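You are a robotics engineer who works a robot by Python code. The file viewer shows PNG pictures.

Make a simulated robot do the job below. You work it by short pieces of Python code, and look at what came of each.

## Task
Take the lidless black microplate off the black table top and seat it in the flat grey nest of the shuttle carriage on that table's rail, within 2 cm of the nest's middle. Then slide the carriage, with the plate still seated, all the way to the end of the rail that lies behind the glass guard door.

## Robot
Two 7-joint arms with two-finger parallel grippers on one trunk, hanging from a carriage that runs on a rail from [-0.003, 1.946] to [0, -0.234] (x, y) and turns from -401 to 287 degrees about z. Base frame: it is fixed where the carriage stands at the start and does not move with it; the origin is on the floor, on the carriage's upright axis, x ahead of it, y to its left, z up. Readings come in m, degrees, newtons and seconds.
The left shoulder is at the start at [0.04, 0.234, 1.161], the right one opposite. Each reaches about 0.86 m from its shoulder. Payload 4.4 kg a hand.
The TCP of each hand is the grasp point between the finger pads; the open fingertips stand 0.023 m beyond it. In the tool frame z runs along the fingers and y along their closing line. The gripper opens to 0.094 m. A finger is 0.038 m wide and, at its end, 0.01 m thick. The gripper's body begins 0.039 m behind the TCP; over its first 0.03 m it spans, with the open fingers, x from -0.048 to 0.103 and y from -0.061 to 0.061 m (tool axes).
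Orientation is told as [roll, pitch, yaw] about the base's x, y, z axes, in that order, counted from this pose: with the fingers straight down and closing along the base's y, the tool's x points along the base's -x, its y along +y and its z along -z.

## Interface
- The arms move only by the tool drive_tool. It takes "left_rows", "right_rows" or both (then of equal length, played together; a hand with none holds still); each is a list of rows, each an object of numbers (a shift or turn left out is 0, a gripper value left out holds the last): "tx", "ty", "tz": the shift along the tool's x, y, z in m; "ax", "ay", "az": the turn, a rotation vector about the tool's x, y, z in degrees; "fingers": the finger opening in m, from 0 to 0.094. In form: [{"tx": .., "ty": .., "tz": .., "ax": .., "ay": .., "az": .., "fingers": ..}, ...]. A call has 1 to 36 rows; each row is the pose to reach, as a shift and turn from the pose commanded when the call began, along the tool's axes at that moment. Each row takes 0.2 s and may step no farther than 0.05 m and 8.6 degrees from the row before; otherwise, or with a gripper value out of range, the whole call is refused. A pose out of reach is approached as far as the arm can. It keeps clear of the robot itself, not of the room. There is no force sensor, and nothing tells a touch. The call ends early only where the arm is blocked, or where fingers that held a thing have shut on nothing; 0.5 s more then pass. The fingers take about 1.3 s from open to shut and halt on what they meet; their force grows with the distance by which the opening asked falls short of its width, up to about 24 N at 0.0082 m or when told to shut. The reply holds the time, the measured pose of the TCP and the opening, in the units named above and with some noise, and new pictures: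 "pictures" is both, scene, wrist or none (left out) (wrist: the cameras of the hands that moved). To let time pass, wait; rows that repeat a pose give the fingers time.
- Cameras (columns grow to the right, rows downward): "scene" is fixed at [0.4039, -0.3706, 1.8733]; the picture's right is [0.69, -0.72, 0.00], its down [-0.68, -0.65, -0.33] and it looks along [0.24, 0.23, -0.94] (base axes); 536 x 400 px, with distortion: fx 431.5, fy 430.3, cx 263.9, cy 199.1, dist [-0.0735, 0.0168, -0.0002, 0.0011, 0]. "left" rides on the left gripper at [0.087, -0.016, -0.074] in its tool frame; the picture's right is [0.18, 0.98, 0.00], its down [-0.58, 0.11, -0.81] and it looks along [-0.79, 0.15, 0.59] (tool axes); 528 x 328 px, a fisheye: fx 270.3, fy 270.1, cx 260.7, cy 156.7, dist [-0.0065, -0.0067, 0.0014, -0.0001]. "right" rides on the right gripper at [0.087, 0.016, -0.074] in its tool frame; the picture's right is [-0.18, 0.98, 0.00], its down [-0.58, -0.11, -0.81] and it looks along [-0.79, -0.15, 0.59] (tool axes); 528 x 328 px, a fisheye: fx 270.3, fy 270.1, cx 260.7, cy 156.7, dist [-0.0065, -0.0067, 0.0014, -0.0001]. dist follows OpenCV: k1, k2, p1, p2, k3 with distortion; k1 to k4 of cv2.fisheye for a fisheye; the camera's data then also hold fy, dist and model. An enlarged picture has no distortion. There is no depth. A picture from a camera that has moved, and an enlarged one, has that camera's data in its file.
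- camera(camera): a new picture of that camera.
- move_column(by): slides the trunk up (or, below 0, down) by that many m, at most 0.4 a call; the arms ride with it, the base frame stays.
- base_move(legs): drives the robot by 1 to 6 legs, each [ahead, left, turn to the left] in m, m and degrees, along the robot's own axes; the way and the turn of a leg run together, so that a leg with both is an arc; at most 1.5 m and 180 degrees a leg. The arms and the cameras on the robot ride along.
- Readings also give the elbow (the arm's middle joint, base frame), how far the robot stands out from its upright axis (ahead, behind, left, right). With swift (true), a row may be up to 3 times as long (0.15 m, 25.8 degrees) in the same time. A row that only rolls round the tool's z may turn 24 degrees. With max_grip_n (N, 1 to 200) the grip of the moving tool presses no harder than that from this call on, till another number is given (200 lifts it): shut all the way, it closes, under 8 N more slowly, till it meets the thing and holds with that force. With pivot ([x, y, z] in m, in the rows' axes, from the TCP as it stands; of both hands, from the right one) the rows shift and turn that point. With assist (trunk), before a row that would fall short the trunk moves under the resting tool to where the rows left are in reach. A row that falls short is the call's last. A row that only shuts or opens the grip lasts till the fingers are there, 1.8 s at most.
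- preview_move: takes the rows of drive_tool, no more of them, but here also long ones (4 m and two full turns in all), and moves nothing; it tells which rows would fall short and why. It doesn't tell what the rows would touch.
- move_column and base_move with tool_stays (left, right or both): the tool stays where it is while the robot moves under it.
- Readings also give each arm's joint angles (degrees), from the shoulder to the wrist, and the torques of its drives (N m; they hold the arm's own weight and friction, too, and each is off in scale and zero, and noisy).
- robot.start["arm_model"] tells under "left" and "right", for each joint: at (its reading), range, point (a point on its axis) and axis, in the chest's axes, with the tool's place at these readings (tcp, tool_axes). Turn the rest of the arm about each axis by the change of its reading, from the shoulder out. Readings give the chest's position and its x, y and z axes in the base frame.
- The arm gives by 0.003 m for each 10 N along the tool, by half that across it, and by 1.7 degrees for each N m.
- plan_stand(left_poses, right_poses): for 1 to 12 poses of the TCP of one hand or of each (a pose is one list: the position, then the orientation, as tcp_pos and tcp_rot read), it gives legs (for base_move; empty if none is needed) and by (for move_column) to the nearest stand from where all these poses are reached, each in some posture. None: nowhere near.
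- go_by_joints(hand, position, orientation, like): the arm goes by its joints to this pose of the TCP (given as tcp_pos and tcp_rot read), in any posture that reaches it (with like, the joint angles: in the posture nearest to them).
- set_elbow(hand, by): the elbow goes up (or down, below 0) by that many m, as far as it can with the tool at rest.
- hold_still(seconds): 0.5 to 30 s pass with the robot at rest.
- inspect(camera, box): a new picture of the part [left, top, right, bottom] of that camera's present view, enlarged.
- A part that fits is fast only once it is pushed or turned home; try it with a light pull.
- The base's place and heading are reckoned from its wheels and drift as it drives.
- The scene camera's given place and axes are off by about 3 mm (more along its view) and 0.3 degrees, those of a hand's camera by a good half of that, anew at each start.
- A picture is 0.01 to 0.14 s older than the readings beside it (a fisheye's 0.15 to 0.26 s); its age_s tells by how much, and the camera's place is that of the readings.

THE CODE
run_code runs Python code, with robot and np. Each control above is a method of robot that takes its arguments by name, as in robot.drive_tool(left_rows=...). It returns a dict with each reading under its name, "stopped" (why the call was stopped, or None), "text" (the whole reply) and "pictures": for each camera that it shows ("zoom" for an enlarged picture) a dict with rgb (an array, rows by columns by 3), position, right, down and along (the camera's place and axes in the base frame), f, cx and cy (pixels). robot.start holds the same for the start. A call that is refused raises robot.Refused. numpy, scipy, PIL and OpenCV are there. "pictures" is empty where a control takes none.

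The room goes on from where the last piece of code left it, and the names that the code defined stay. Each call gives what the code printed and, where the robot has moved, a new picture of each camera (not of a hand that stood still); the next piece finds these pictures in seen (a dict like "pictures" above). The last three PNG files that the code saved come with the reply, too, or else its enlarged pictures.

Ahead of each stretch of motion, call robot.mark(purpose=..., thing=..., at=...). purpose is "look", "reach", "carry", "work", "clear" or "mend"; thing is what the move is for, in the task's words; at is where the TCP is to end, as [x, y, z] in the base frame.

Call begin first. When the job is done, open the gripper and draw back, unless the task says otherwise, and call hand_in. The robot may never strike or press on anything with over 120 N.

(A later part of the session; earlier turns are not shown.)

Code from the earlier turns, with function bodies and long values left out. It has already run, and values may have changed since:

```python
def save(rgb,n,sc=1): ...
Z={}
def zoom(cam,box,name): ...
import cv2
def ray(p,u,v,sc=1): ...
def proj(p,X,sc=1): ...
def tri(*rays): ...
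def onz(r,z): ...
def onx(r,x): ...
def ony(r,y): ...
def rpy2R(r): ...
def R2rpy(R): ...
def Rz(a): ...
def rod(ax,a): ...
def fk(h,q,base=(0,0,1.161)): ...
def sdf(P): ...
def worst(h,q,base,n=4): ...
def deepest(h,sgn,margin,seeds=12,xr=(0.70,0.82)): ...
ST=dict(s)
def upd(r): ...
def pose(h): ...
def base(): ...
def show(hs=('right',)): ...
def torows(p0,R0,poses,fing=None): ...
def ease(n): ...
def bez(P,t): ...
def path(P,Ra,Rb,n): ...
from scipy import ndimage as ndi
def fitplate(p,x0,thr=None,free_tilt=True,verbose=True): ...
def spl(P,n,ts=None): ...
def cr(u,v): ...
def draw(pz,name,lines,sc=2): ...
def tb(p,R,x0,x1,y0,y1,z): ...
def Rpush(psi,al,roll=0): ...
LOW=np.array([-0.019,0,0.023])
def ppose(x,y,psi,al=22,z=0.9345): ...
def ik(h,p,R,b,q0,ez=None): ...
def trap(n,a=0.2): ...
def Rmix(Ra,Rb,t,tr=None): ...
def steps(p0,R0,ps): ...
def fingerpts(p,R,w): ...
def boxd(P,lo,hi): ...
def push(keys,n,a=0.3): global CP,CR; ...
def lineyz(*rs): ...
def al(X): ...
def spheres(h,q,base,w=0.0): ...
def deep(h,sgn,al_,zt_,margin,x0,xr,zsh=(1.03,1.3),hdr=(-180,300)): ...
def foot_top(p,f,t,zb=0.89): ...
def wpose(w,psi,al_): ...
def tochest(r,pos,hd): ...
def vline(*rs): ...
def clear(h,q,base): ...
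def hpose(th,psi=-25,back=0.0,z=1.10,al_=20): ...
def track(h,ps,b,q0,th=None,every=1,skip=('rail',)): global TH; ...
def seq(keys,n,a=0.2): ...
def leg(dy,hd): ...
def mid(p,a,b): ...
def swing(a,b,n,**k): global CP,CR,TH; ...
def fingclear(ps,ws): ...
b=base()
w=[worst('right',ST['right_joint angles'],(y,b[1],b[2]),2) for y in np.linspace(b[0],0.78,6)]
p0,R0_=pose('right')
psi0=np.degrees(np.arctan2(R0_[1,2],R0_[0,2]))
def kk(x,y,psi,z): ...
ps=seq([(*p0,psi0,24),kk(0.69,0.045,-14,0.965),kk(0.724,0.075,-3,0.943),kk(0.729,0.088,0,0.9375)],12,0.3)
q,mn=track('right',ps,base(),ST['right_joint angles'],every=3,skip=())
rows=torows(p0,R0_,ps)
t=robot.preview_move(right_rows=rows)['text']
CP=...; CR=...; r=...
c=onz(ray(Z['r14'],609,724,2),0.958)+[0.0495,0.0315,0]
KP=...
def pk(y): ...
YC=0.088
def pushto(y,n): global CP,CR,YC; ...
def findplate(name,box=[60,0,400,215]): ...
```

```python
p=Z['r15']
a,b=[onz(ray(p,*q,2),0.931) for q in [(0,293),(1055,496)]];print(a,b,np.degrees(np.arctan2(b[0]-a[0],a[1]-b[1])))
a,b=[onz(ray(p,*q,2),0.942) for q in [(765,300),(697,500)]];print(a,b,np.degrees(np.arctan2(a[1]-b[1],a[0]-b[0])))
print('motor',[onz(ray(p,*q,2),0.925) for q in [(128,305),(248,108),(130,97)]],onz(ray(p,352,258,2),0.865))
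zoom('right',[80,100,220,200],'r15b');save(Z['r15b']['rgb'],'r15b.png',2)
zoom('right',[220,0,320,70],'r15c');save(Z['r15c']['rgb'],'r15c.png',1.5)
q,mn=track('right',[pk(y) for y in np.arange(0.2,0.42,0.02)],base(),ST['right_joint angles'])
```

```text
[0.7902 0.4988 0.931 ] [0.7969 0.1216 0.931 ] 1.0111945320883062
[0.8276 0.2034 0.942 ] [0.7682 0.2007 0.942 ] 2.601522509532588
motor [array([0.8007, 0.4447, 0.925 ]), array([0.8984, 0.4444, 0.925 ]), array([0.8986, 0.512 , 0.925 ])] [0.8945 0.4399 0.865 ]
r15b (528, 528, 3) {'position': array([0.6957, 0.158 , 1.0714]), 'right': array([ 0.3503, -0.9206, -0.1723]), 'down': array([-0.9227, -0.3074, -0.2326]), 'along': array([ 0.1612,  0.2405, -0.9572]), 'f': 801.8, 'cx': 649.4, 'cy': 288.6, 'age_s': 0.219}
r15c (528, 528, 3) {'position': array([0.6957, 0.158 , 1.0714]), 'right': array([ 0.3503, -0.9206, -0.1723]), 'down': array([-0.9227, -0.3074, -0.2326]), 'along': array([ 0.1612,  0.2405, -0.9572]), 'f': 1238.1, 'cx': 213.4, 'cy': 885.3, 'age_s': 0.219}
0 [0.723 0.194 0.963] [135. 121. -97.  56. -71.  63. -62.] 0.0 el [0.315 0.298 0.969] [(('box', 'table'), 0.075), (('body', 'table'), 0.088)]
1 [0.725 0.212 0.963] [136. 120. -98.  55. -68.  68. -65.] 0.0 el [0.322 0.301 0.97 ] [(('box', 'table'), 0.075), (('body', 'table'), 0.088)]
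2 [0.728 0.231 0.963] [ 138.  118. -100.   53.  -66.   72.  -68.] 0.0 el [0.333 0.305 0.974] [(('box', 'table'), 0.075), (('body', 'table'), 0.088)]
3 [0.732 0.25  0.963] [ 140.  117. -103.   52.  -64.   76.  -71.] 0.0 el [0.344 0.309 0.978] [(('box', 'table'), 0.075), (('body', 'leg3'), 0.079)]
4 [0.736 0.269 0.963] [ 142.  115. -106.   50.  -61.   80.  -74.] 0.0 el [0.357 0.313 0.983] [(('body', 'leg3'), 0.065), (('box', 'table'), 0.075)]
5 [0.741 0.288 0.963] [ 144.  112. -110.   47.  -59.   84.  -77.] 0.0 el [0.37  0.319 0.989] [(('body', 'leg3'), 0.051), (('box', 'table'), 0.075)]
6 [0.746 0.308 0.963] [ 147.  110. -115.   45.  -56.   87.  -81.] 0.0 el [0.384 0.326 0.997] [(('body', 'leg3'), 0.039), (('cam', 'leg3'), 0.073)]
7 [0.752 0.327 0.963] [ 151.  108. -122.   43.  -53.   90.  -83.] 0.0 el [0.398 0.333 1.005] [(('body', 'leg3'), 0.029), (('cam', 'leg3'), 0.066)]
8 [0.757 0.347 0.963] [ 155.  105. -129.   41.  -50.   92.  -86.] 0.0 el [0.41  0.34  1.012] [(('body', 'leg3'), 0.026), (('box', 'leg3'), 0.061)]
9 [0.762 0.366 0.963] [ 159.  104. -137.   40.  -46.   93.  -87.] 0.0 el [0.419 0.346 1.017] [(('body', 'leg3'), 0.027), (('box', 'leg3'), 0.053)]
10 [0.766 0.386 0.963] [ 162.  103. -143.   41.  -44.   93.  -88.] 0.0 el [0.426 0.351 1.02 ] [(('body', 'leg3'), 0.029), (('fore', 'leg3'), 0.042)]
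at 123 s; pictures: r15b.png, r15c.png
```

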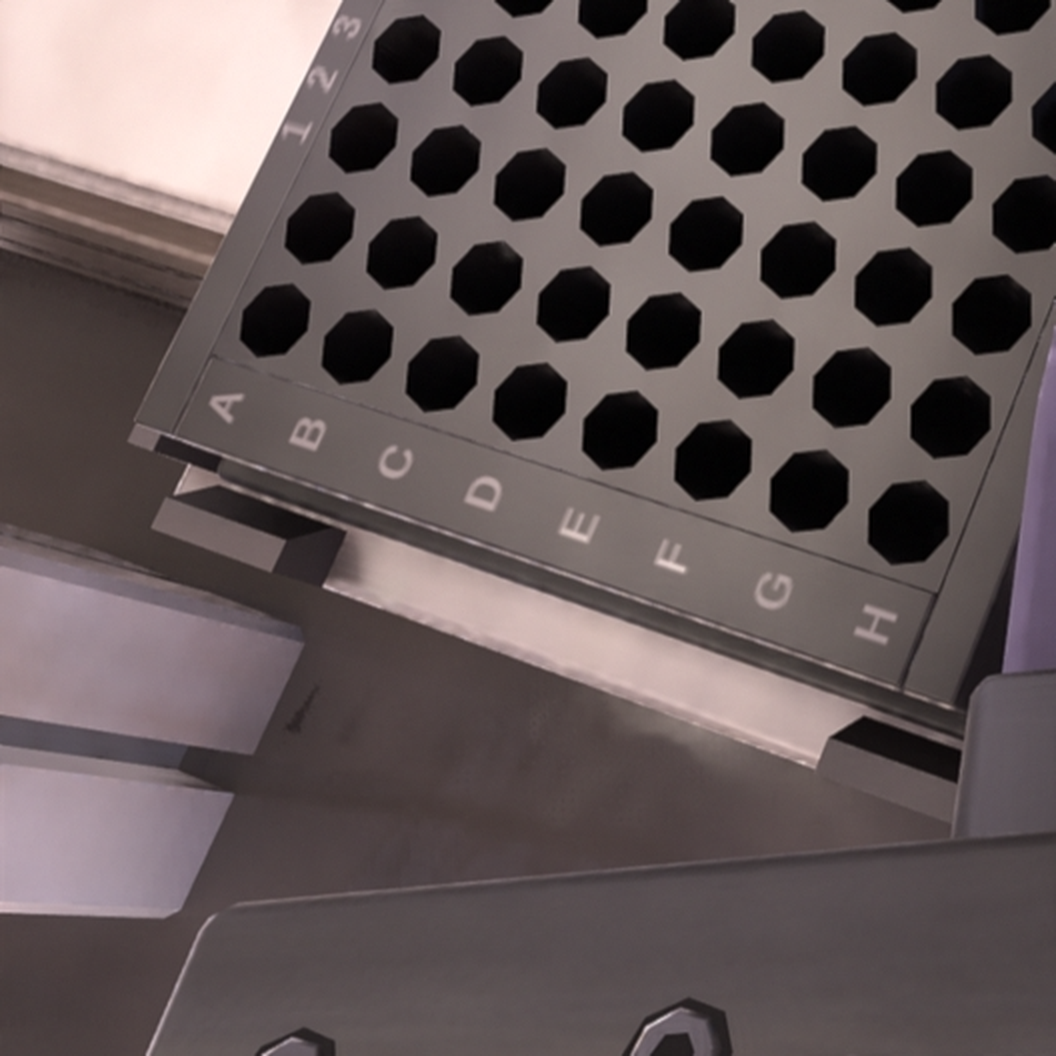

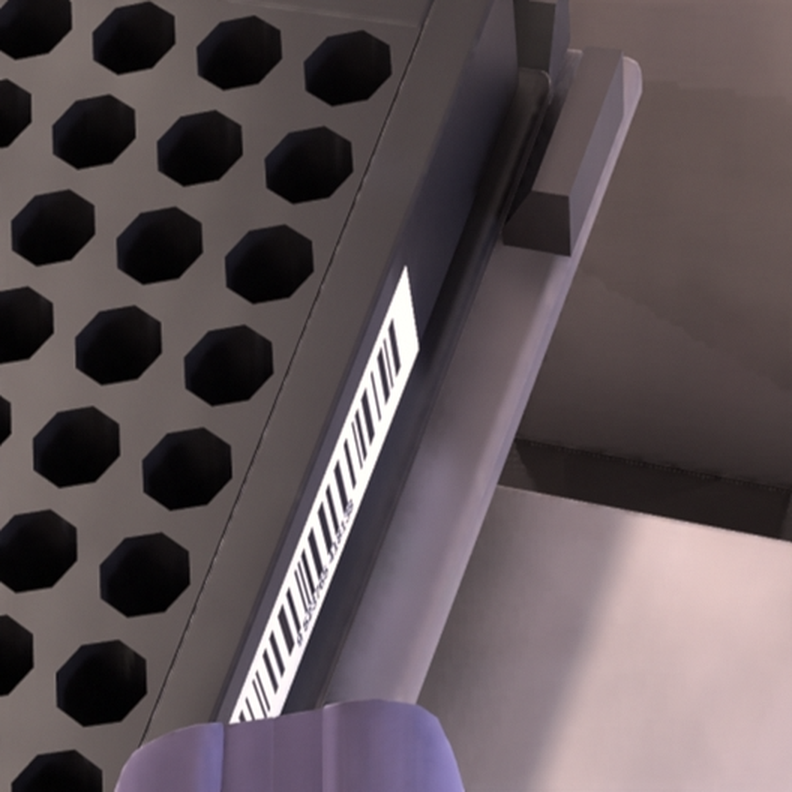

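```python
for y in np.arange(0.21,0.411,0.015):
    e=pushto(float(y),1)
    w=[x for x in worst('right',ST['right_joint angles'],base(),8) if x[0][1]!='rail'][0][1]
    if e[1]<-0.0042 or abs(e[2])>0.003 or ST['stopped'] or w<0.015: break
show();xs=findplate('r16',[90,0,430,215])
```

```text
0.21 tip err [-0.0019 -0.0022  0.001 ] el [0.317, 0.3003, 0.9702] tq [-3.39, -19.74, 5.82, 5.36, 0.85, -0.38, 0.06] None [(('box', 'table'), 0.075), (('body', 'table'), 0.088)]
0.225 tip err [-0.0034 -0.0067 -0.0006] el [0.3225, 0.2994, 0.9746] tq [-1.97, -23.61, 5.19, 7.93, 2.12, 0.99, 0.14] None [(('box', 'table'), 0.074), (('body', 'table'), 0.086)]
t 124.2 stopped None base [-0.002, 0.7795, 40.5] [-0.0012, 0.7794, 1.0899] [ 0.779 40.458  1.09 ]
right [0.7225, 0.2108, 0.9628] [0.7, 67.5, -146.3] w 0.0 el [0.3225, 0.2994, 0.9746] 
 q [136.1, 119.4, -98.5, 53.9, -67.6, 68.4, -66.0] tq [-1.97, -23.61, 5.19, 7.93, 2.12, 0.99, 0.14]
  [(('body', 'rail'), 0.023), (('box', 'rail'), 0.043), (('flange', 'rail'), 0.072), (('box', 'table'), 0.074)]
n 95 rms 0.09 [0.7595 0.2724 0.9579 0.0638 0.0771 0.7254]
at 124 s; pictures: scene, right, r16.png
```

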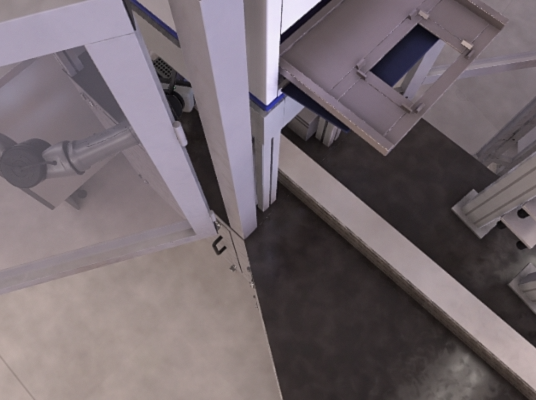

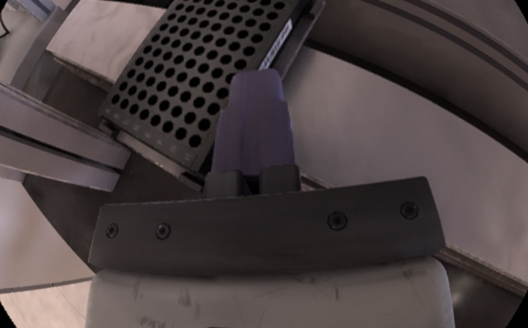

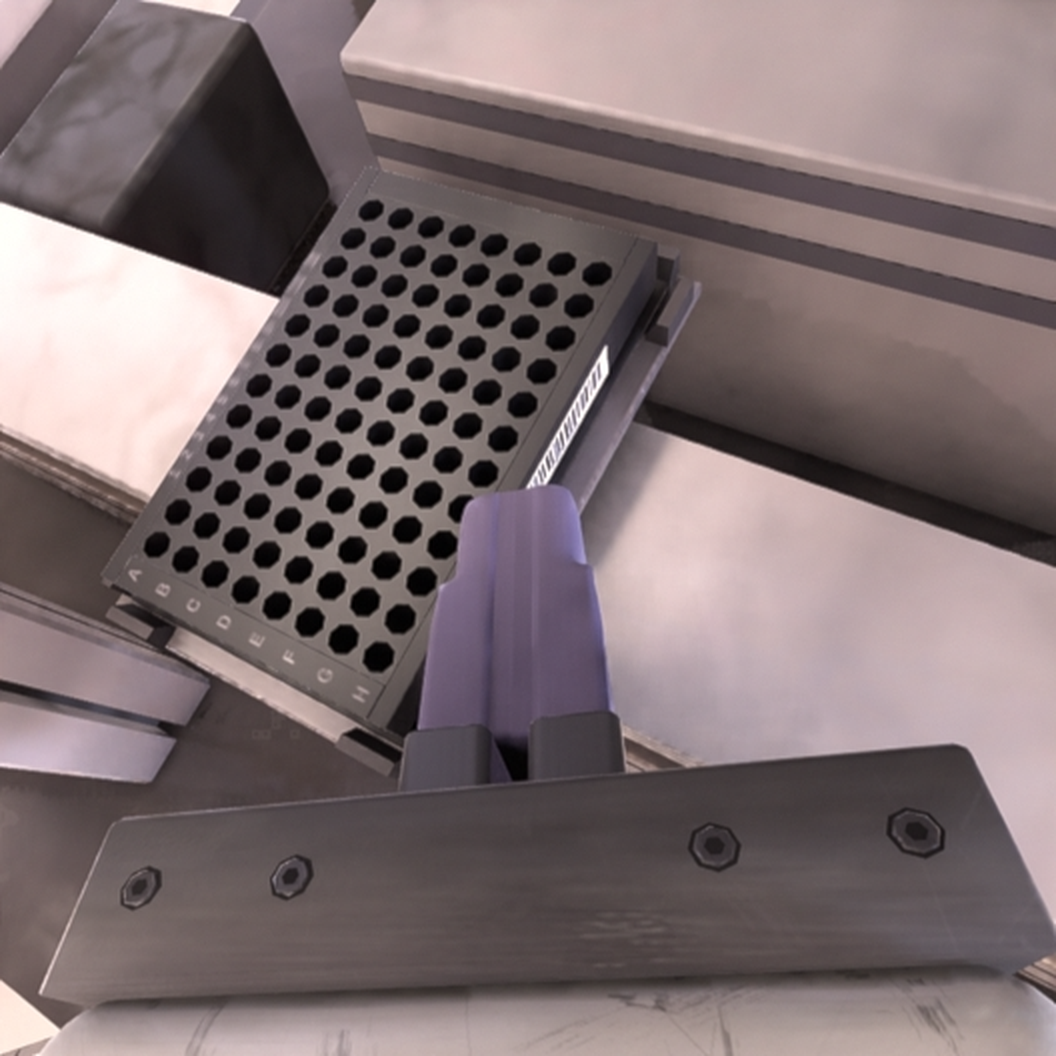

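```python
zoom('scene',[130,35,210,105],'s16');save(Z['s16']['rgb'],'s16.png',2)
e=pushto(0.229,2);xs2=findplate('r17',[90,0,430,215])
zoom('scene',[130,35,210,105],'s17');save(Z['s17']['rgb'],'s17.png',2)
U=proj(Z['s16'],[0.74,0.275,0.958])[0].astype(int);print(U)
g0,g1=[cv2.cvtColor(Z[n]['rgb'],cv2.COLOR_RGB2GRAY).astype(np.float32)[U[1]-24:U[1]+24,U[0]-24:U[0]+24] for n in('s16','s17')]
print('shift px',cv2.phaseCorrelate(g0,g1),'px per mm',np.diff(proj(Z['s16'],[[0.74,0.275,0.958],[0.74,0.276,0.958]]),axis=0))
```

```text
s16 (396, 536, 3) {'position': array([ 0.4039, -0.3706,  1.8733]), 'right': array([ 0.6914, -0.7225,  0.    ]), 'down': array([-0.6817, -0.6524, -0.3313]), 'along': array([ 0.2393,  0.229 , -0.9435]), 'f': 2347.4, 'cx': 786.5, 'cy': 911.3, 'age_s': 0.108}
0.229 tip err [-0.0016 -0.0088  0.0016] el [0.3244, 0.2987, 0.9742] tq [-2.34, -21.3, 2.95, 6.92, 1.49, 0.97, 0.14] None [(('box', 'table'), 0.077), (('body', 'table'), 0.089)]
n 93 rms 0.2 [0.7591 0.2716 0.9574 0.0932 0.446  0.6494]
s17 (396, 536, 3) {'position': array([ 0.4039, -0.3706,  1.8733]), 'right': array([ 0.6914, -0.7225,  0.    ]), 'down': array([-0.6817, -0.6524, -0.3313]), 'along': array([ 0.2393,  0.229 , -0.9435]), 'f': 2347.4, 'cx': 786.5, 'cy': 911.3, 'age_s': 0.11}
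[283 165]
shift px ((-0.030158487743310758, -0.03845074891683353), 0.9649252220988274) px per mm [[-1.4475 -1.2458]]
at 125 s; pictures: scene, right, s16.png, r17.png, s17.png
```

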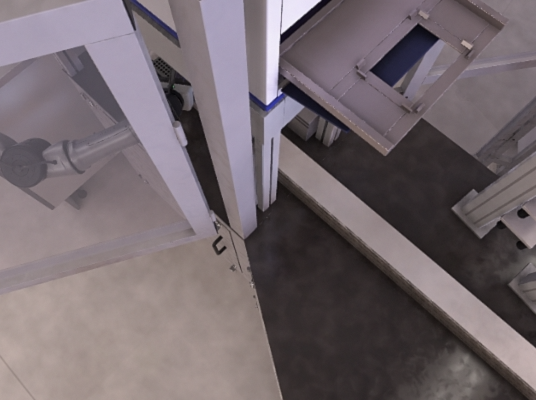

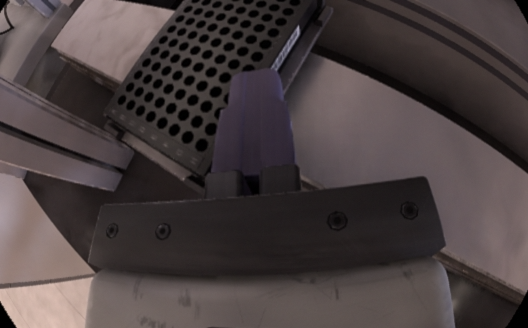

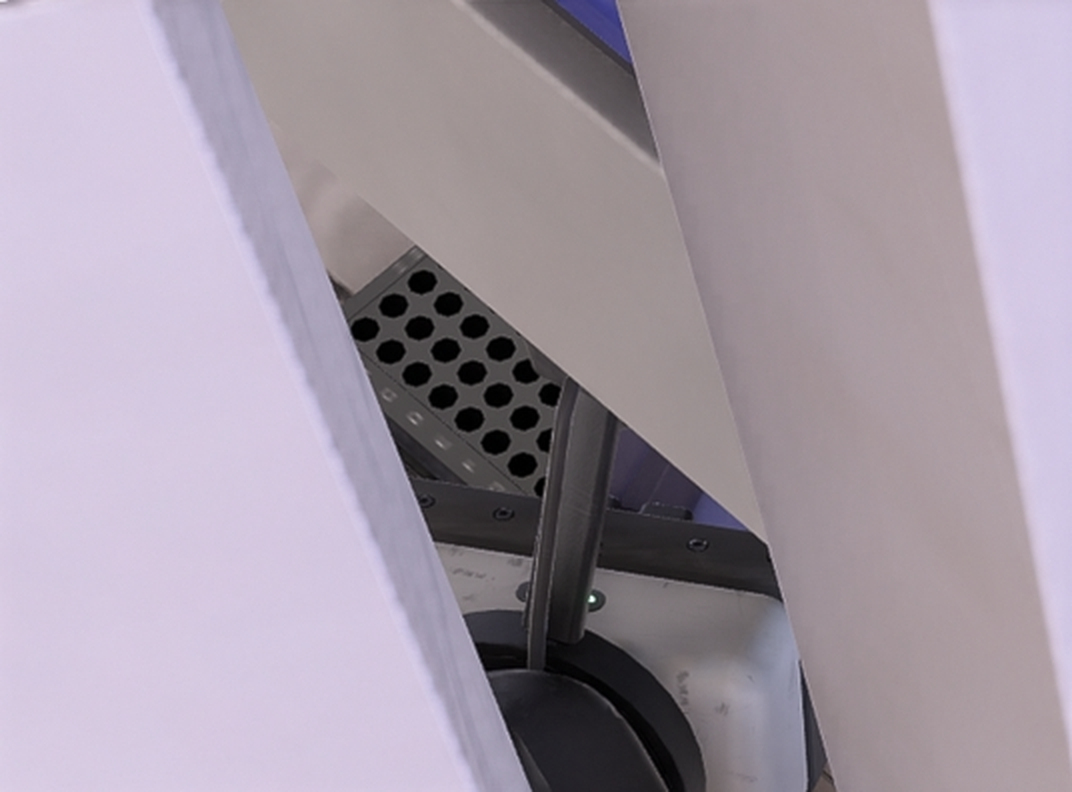

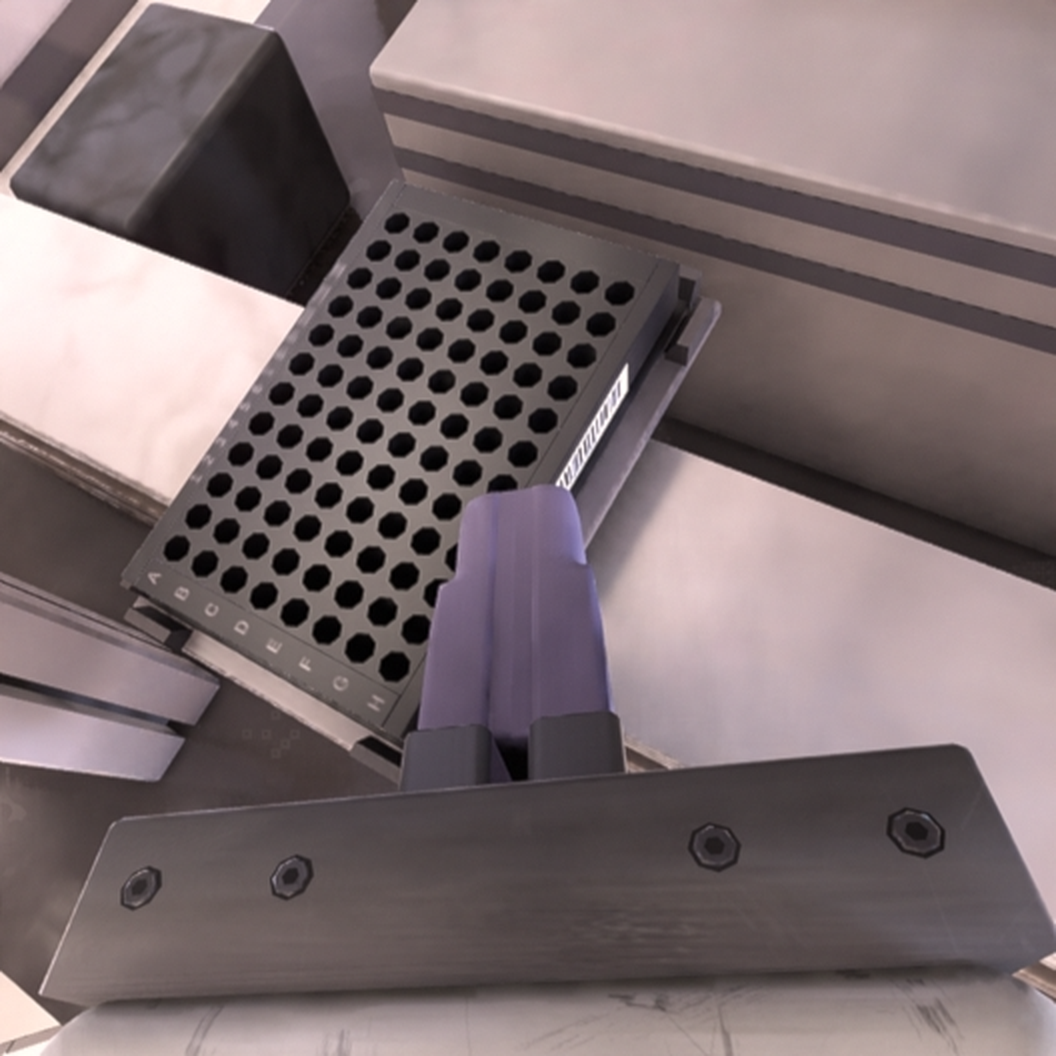

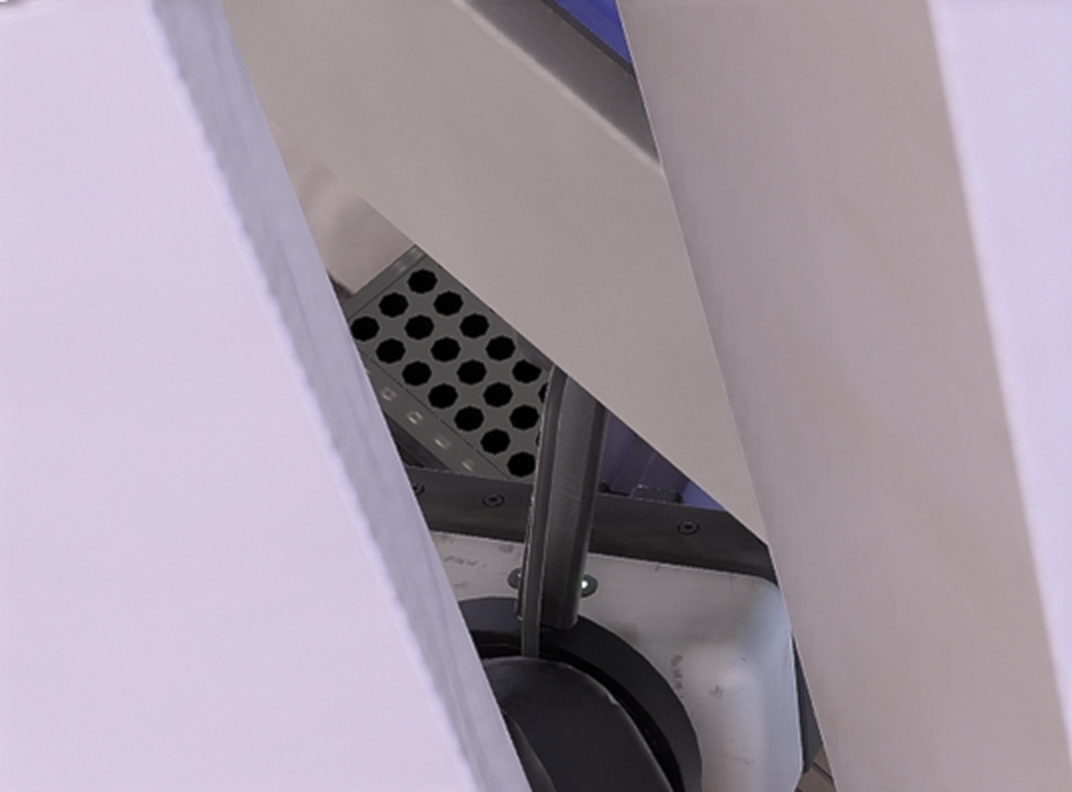

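```python
def shift(a,b):
    g0,g1=[cv2.cvtColor(Z[n]['rgb'],cv2.COLOR_RGB2GRAY).astype(np.float32) for n in(a,b)]
    out=[]
    for u,v in [(421,281),(392,304),(419,327),(445,349),(474,326),(448,303)]:
        c=[]
        for g in(g0,g1):
            x,y=u/2,v/2
            for it in range(6):
                yy,xx=np.mgrid[:g.shape[0],:g.shape[1]];m=(xx-x)**2+(yy-y)**2<81
                w=np.clip(np.percentile(g[m],90)*0.7-g[m],0,None);x,y=(xx[m]*w).sum()/w.sum(),(yy[m]*w).sum()/w.sum()
            c.append(onz(ray(Z[a],x,y),0.958))
        out.append((c[1]-c[0])[:2]*1000)
    return np.mean(out,0).round(2)
print('under the press, mm',shift('s16','s17'))
robot.mark(purpose='clear',thing='shuttle carriage',at=[0.599,0.007,1.03])
p0,R0_=CP,CR
ps=seq([(*CP,34.7,22),kk(0.735,0.205,30,0.938),kk(0.715,0.16,15,0.96),kk(0.665,0.075,-14,0.992),(0.599,0.007,1.03,-39,24)],16,0.25)
q,mn=track('right',ps,base(),ST['right_joint angles'],every=3)
print([boxd(np.r_[fingerpts(p,R,0.0),[p+R@[-0.027,y,-0.039] for y in(-0.045,0.045)]],[0.688,0.223,0.9],[0.83,0.322,0.958]).min().round(3) for p,R in ps[:6]])
rows=torows(CP,CR,ps);t=robot.preview_move(right_rows=rows)['text'];print(t,steps(CP,CR,ps))
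ps1=seq([(*CP,34.7,22),kk(0.735,0.205,30,0.938),kk(0.722,0.175,20,0.953)],5,0.3)
r=upd(robot.drive_tool(right_rows=torows(CP,CR,ps1)));CP,CR=ps1[-1];show()
zoom('scene',[130,35,210,105],'s18');save(Z['s18']['rgb'],'s18.png',2);print('after release, mm',shift('s17','s18'),shift('s16','s18'))
YC=0.2;xs3=findplate('r18',[0,0,340,215])
```

```text
under the press, mm [0.11 0.17]
0 [0.726 0.218 0.963] [137. 119. -99.  55. -67.  69. -66.] 0.0 el [0.325 0.299 0.973] [(('box', 'table'), 0.075), (('body', 'table'), 0.088)]
3 [0.715 0.179 0.972] [133. 122. -94.  57. -71.  62. -60.] 0.0 el [0.307 0.292 0.973] [(('box', 'table'), 0.084), (('body', 'table'), 0.096)]
6 [0.684 0.128 1.   ] [124. 127. -88.  66. -83.  49. -39.] 0.0 el [0.261 0.276 0.979] [(('cam', 'top'), 0.08), (('box', 'table'), 0.112)]
9 [0.65  0.077 1.019] [ 116.  131.  -85.   72. -102.   40.  -13.] 0.0 el [0.228 0.266 0.994] [(('cam', 'top'), 0.071), (('elbow', 'door'), 0.088)]
12 [0.614 0.027 1.028] [ 114.  132.  -82.   72. -125.   43.   10.] 0.0 el [0.217 0.264 1.   ] [(('cam', 'top'), 0.077), (('fore2', 'door'), 0.079)]
15 [0.599 0.007 1.03 ] [ 114.  132.  -81.   71. -132.   45.   17.] 0.0 el [0.217 0.263 1.001] [(('body', 'door'), 0.071), (('fore2', 'door'), 0.076)]
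[np.float64(-0.012), np.float64(-0.003), np.float64(0.008), np.float64(0.026), np.float64(0.046), np.float64(0.065)]
every row is in reach (np.float64(0.022355641219417983), np.float64(6.517880054394839))
t 126.3 stopped None base [-0.002, 0.7797, 40.5] [-0.0009, 0.7816, 1.089] [ 0.782 40.498  1.089]
right [0.7077, 0.1693, 0.9798] [0.1, 68.0, -160.0] w 0.0 el [0.297, 0.2926, 0.9733] 
 q [131.2, 122.6, -92.2, 58.4, -73.9, 60.1, -56.1] tq [-4.0, -17.05, 6.65, 4.37, 0.84, -0.62, 0.0]
  [(('body', 'rail'), 0.054), (('box', 'rail'), 0.074), (('box', 'table'), 0.091), (('cam', 'top'), 0.1)]
s18 (396, 536, 3) {'position': array([ 0.4039, -0.3706,  1.8733]), 'right': array([ 0.6914, -0.7225,  0.    ]), 'down': array([-0.6817, -0.6524, -0.3313]), 'along': array([ 0.2393,  0.229 , -0.9435]), 'f': 2347.4, 'cx': 786.5, 'cy': 911.3, 'age_s': 0.064}
code69:10: RuntimeWarning: invalid value encountered in scalar divide
  w=np.clip(np.percentile(g[m],90)*0.7-g[m],0,None);x,y=(xx[m]*w).sum()/w.sum(),(yy[m]*w).sum()/w.sum()
Traceback (most recent call last):
  File "code69", line 23, in <module>
    zoom('scene',[130,35,210,105],'s18');save(Z['s18']['rgb'],'s18.png',2);print('after release, mm',shift('s17','s18'),shift('s16','s18'))
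                                                                                                     ~~~~~^^^^^^^^^^^^^
  File "code69", line 10, in shift
    w=np.clip(np.percentile(g[m],90)*0.7-g[m],0,None);x,y=(xx[m]*w).sum()/w.sum(),(yy[m]*w).sum()/w.sum()
              ~~~~~~~~~~~~~^^^^^^^^^
IndexError: index -1 is out of bounds for axis 0 with size 0
at 126 s; pictures: scene, right, s18.png
```

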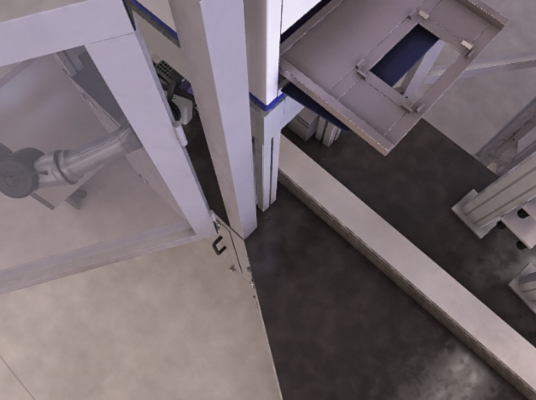

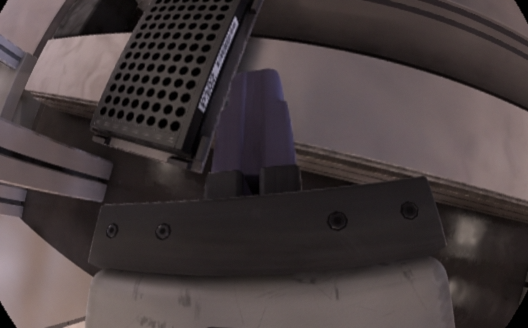

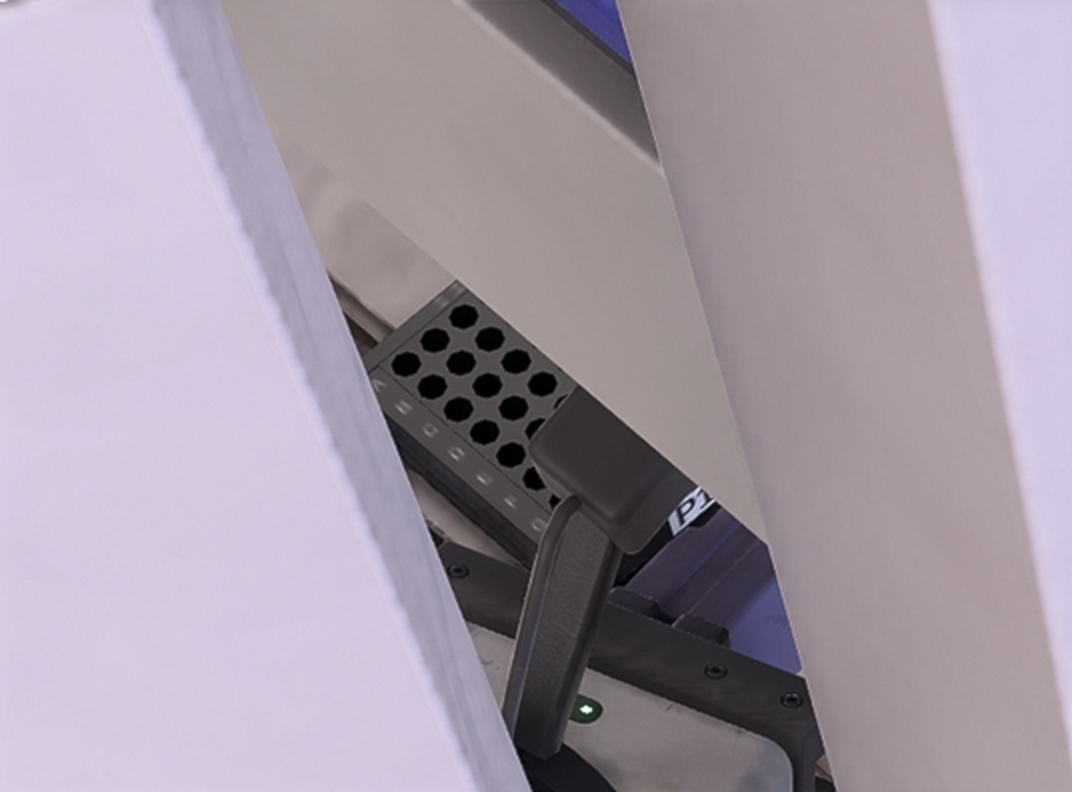

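```python
zoom('scene',[130,35,210,105],'s19');save(Z['s19']['rgb'],'s19.png',2)
YC=0.2;xs3=findplate('r18',[30,0,370,215])
zoom('right',[160,40,320,200],'r18b');save(Z['r18b']['rgb'],'r18b.png',2)
print(onz(ray(Z['s17'],421,280,2),0.958),onz(ray(Z['s18'],463,316,2),0.958))
```

```text
s19 (396, 536, 3) {'position': array([ 0.4039, -0.3706,  1.8733]), 'right': array([ 0.6914, -0.7225,  0.    ]), 'down': array([-0.6817, -0.6524, -0.3313]), 'along': array([ 0.2393,  0.229 , -0.9435]), 'f': 2347.4, 'cx': 786.5, 'cy': 911.3, 'age_s': 0.064}
n 96 rms 0.1 [ 0.7576  0.258   0.958   0.235  -0.0388  0.114 ]
r18b (528, 528, 3) {'position': array([0.6771, 0.1425, 1.0873]), 'right': array([ 0.2699, -0.9477, -0.1703]), 'down': array([-0.9445, -0.2263, -0.238 ]), 'along': array([ 0.187 ,  0.2251, -0.9562]), 'f': 800.7, 'cx': 336.6, 'cy': 391.0, 'age_s': 0.23}
[0.7259 0.3102 0.958 ] [0.726  0.2956 0.958 ]
at 126 s; pictures: s19.png, r18.png, r18b.png
```

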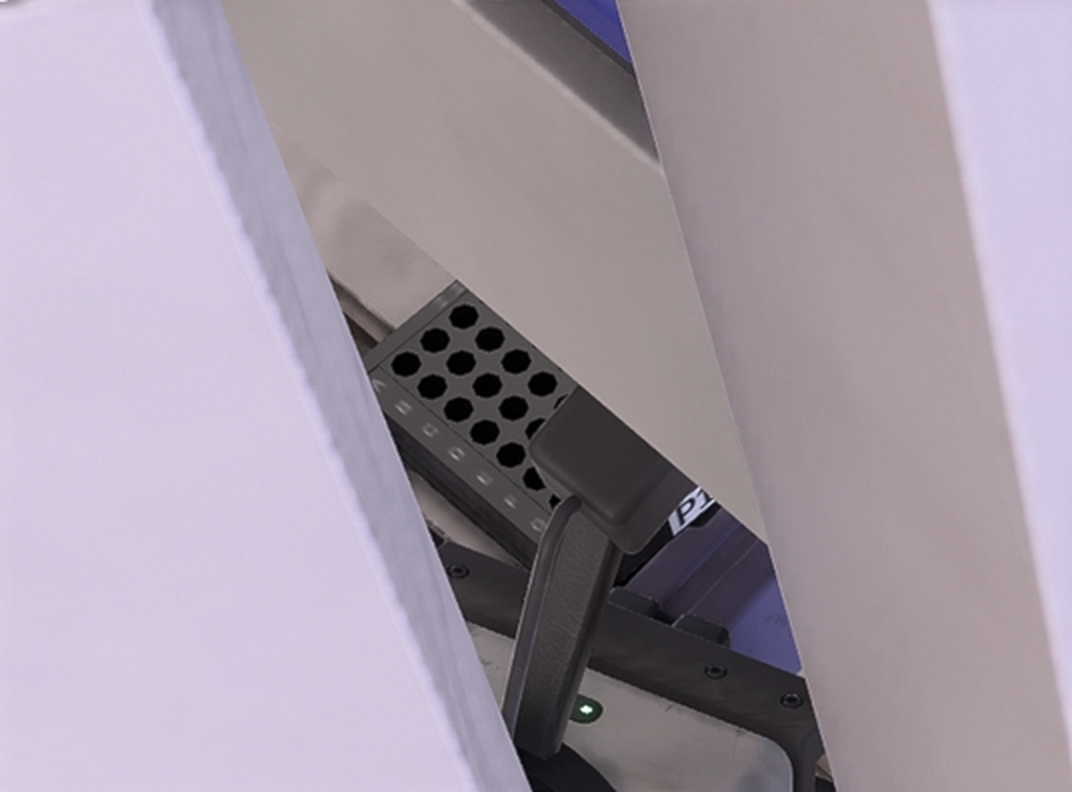

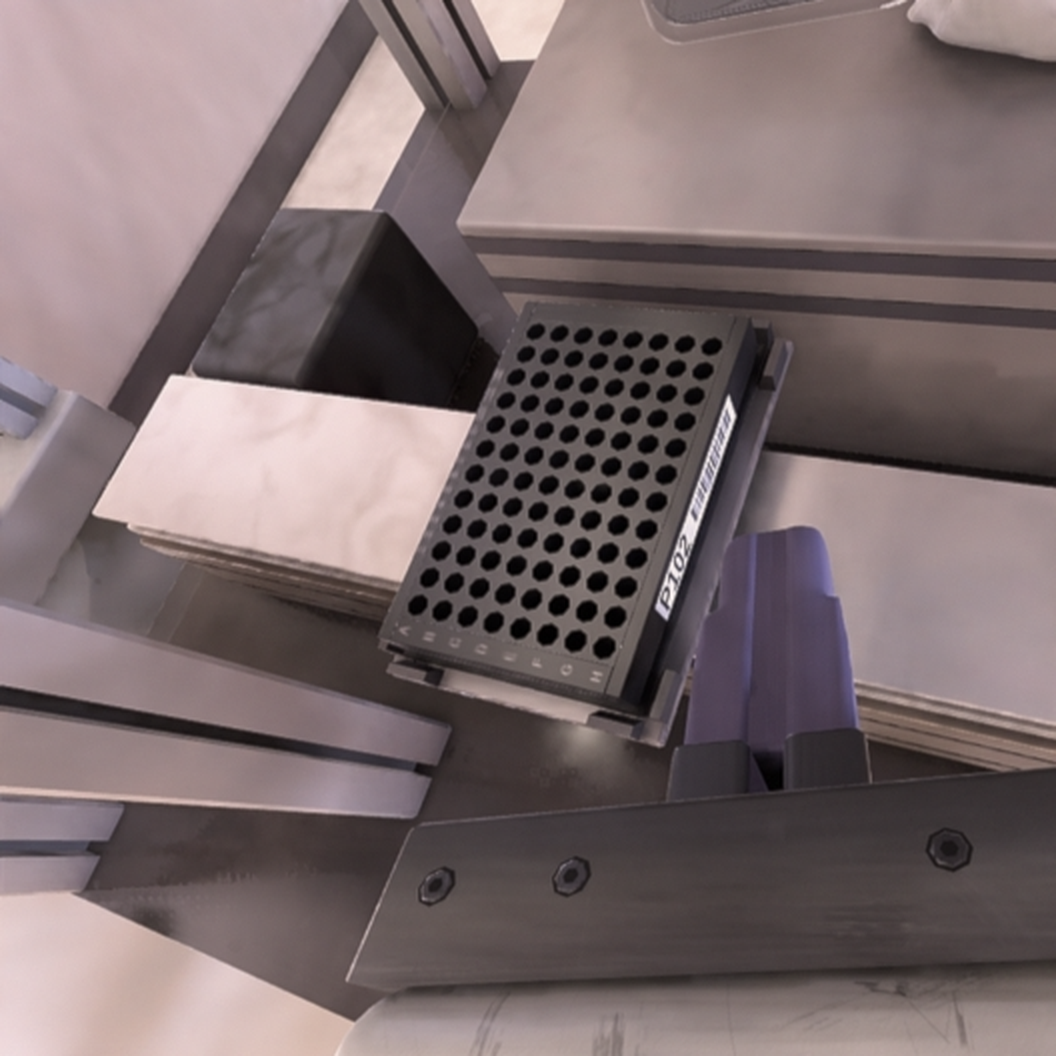

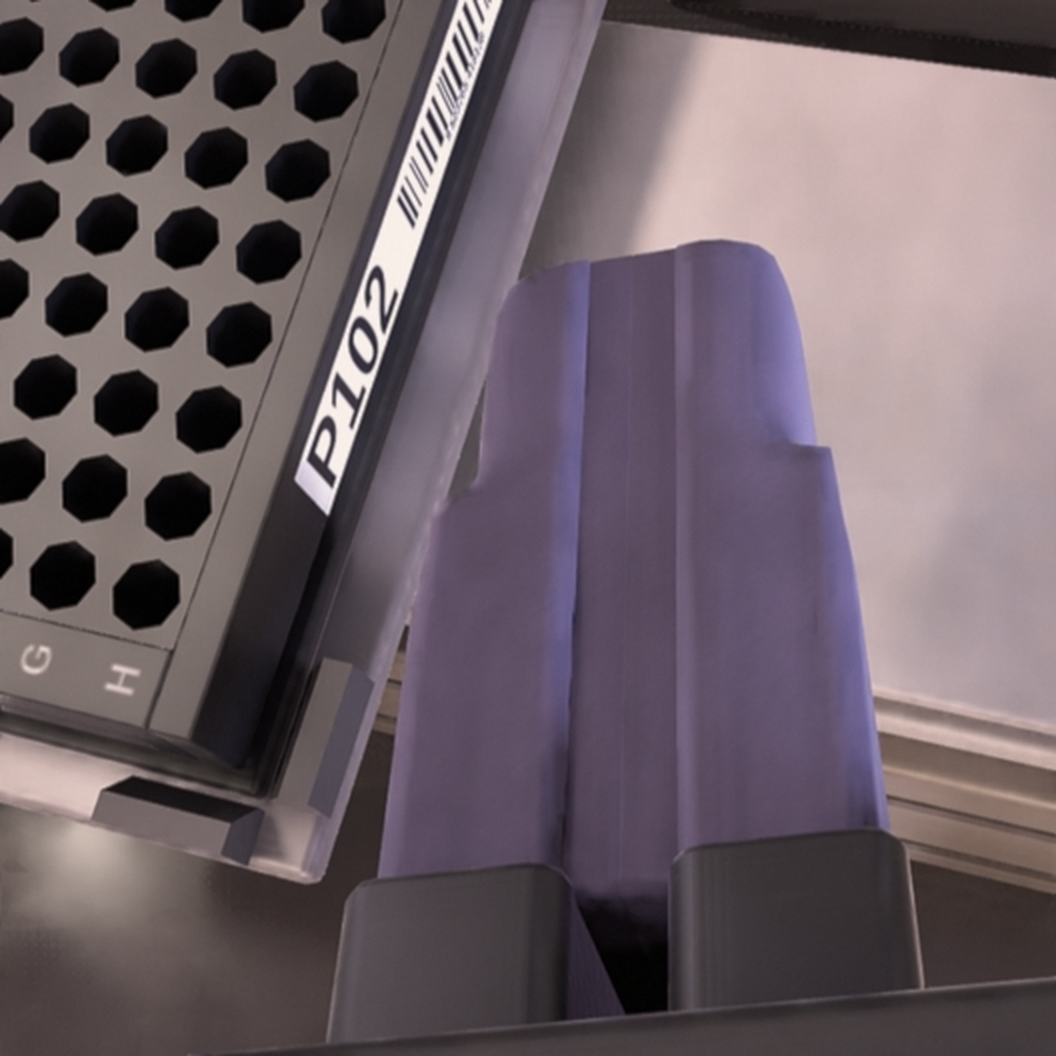

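```python
robot.mark(purpose='mend',thing='shuttle carriage',at=[0.727,0.212,0.959])
ps=seq([(*CP,20,22),kk(0.736,0.184,28,0.9345),kk(0.739,0.195,32,0.933),kk(0.74,0.225,34,0.933)],10,0.35)
r=upd(robot.drive_tool(right_rows=torows(CP,CR,ps)));CP,CR=ps[-1];show();p1,R1=pose('right');print('tip',p1+R1@LOW,'err',p1+R1@LOW-(CP+CR@LOW))
zoom('scene',[130,35,210,105],'s20');save(Z['s20']['rgb'],'s20.png',2)
YC=0.215;xs4=findplate('r20',[90,0,430,215])
try: print('against the first stop, mm',shift('s17','s20'))
except Exception as e: print('moved')
```

```text
t 128.6 stopped None base [-0.0019, 0.7795, 40.5] [-0.0004, 0.779, 1.0879] [ 0.779 40.466  1.088]
right [0.7267, 0.2079, 0.9588] [1.5, 67.8, -145.3] w 0.0 el [0.3275, 0.3053, 0.9743] 
 q [136.9, 118.7, -99.6, 52.0, -66.7, 68.5, -68.0] tq [-1.8, -23.12, 5.03, 8.51, 2.05, 1.26, 0.14]
  [(('body', 'rail'), 0.016), (('box', 'rail'), 0.037), (('flange', 'rail'), 0.065), (('box', 'table'), 0.068)]
tip [0.7386 0.2154 0.9325] err [-0.0014 -0.0096 -0.0005]
s20 (396, 536, 3) {'position': array([ 0.4039, -0.3706,  1.8733]), 'right': array([ 0.6914, -0.7225,  0.    ]), 'down': array([-0.6817, -0.6524, -0.3313]), 'along': array([ 0.2393,  0.229 , -0.9435]), 'f': 2347.4, 'cx': 786.5, 'cy': 911.3, 'age_s': 0.105}
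n 94 rms 0.09 [0.7593 0.2716 0.9581 0.0501 0.0262 0.0859]
against the first stop, mm [0.06 0.14]
at 129 s; pictures: scene, right, s20.png, r20.png
```

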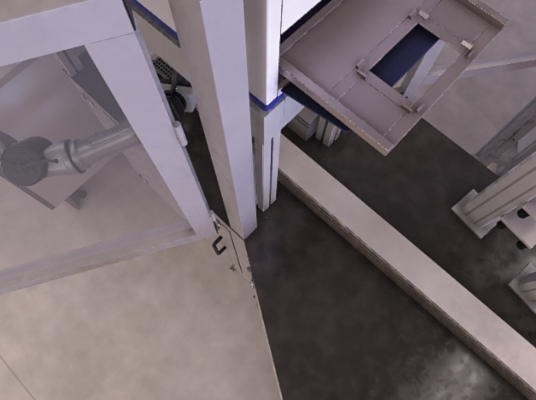

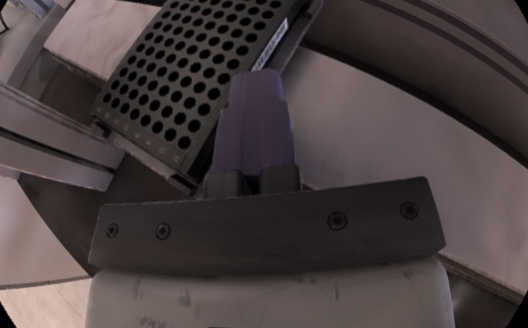

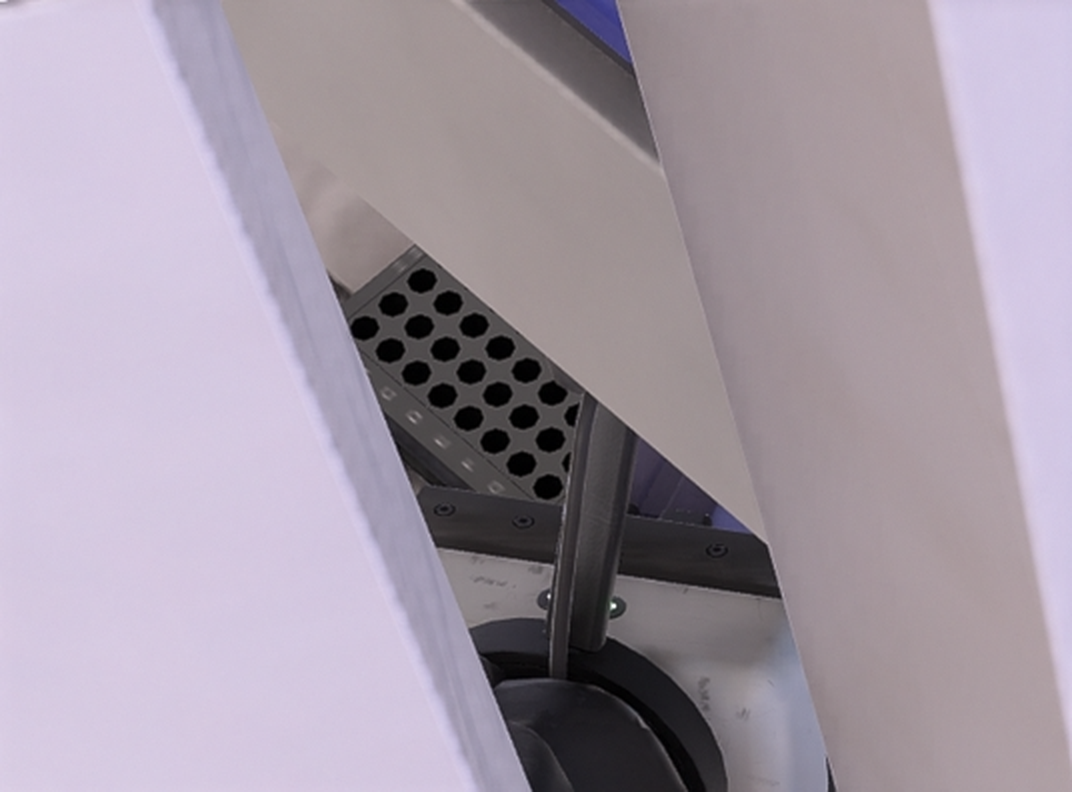

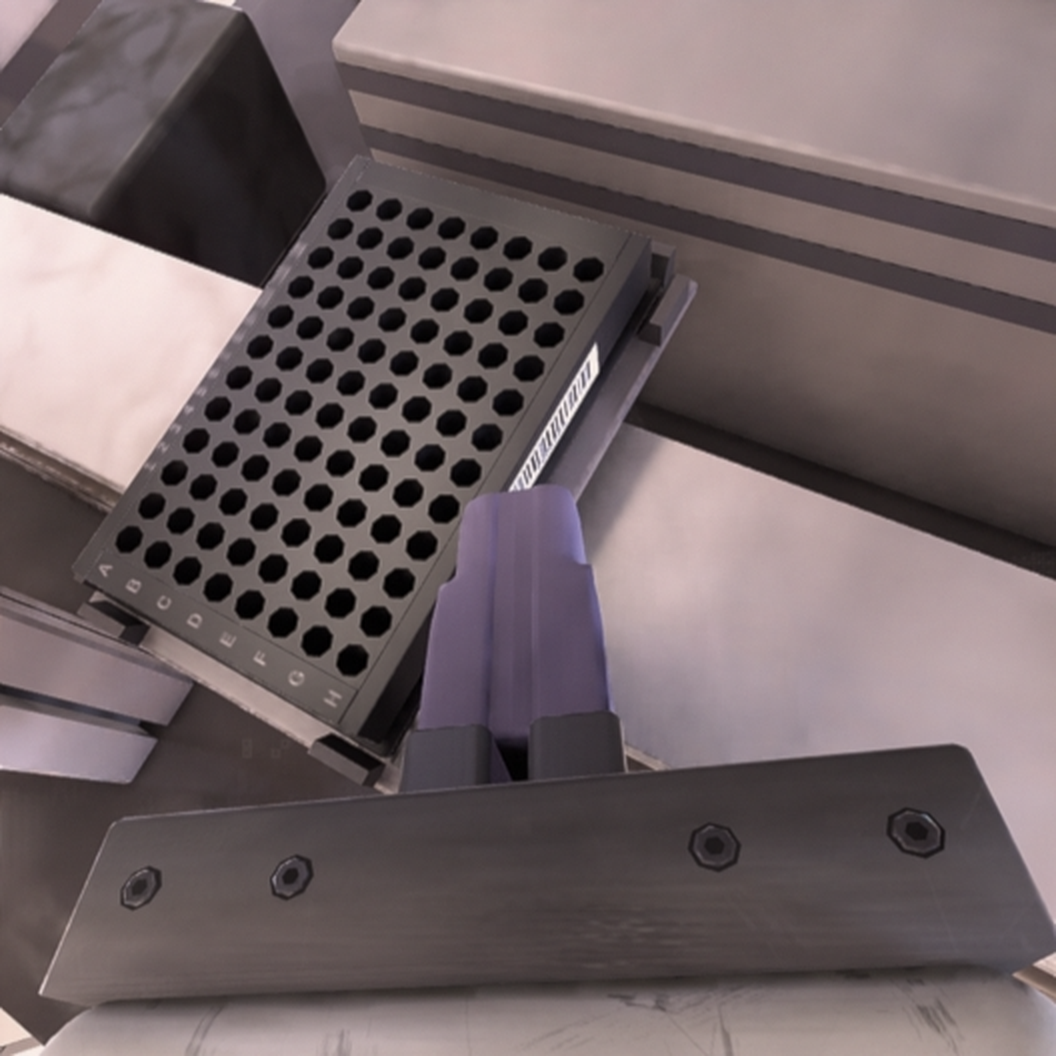

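```python
robot.mark(purpose='clear',thing='shuttle carriage',at=[0.599,0.007,1.03])
ps=[ppose(0.74-max(0,0.205-y)*0.3,y,34-max(0,0.205-y)*300,22,z) for y,z in [(0.222,0.933),(0.219,0.933),(0.215,0.933),(0.21,0.9335),(0.202,0.935),(0.192,0.941),(0.184,0.948)]]
r=upd(robot.drive_tool(right_rows=torows(CP,CR,ps)));CP,CR=ps[-1];show()
zoom('scene',[130,35,210,105],'s21');save(Z['s21']['rgb'],'s21.png',2)
YC=0.21;xs5=findplate('r21',[30,0,370,215])
try: print('after release, mm',shift('s20','s21'))
except Exception as e: print('moved')
```

```text
t 130.5 stopped None base [-0.0019, 0.7797, 40.5] [-0.0014, 0.782, 1.0894] [ 0.782 40.502  1.089]
right [0.7217, 0.1763, 0.9751] [-0.5, 67.9, -152.6] w 0.0 el [0.3278, 0.3002, 0.9881] 
 q [133.0, 117.3, -94.3, 48.0, -67.6, 67.5, -66.3] tq [-2.77, -18.43, 5.85, 5.01, 0.84, -0.44, 0.05]
  [(('body', 'rail'), 0.037), (('box', 'rail'), 0.053), (('flange', 'rail'), 0.085), (('box', 'table'), 0.087)]
s21 (396, 536, 3) {'position': array([ 0.4039, -0.3706,  1.8733]), 'right': array([ 0.6914, -0.7225,  0.    ]), 'down': array([-0.6817, -0.6524, -0.3313]), 'along': array([ 0.2393,  0.229 , -0.9435]), 'f': 2347.4, 'cx': 786.5, 'cy': 911.3, 'age_s': 0.094}
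n 95 rms 0.12 [ 0.7588  0.2703  0.9598  0.2219 -0.0983 -0.104 ]
after release, mm [ 0. -0.]
at 130 s; pictures: scene, right, s21.png, r21.png
```

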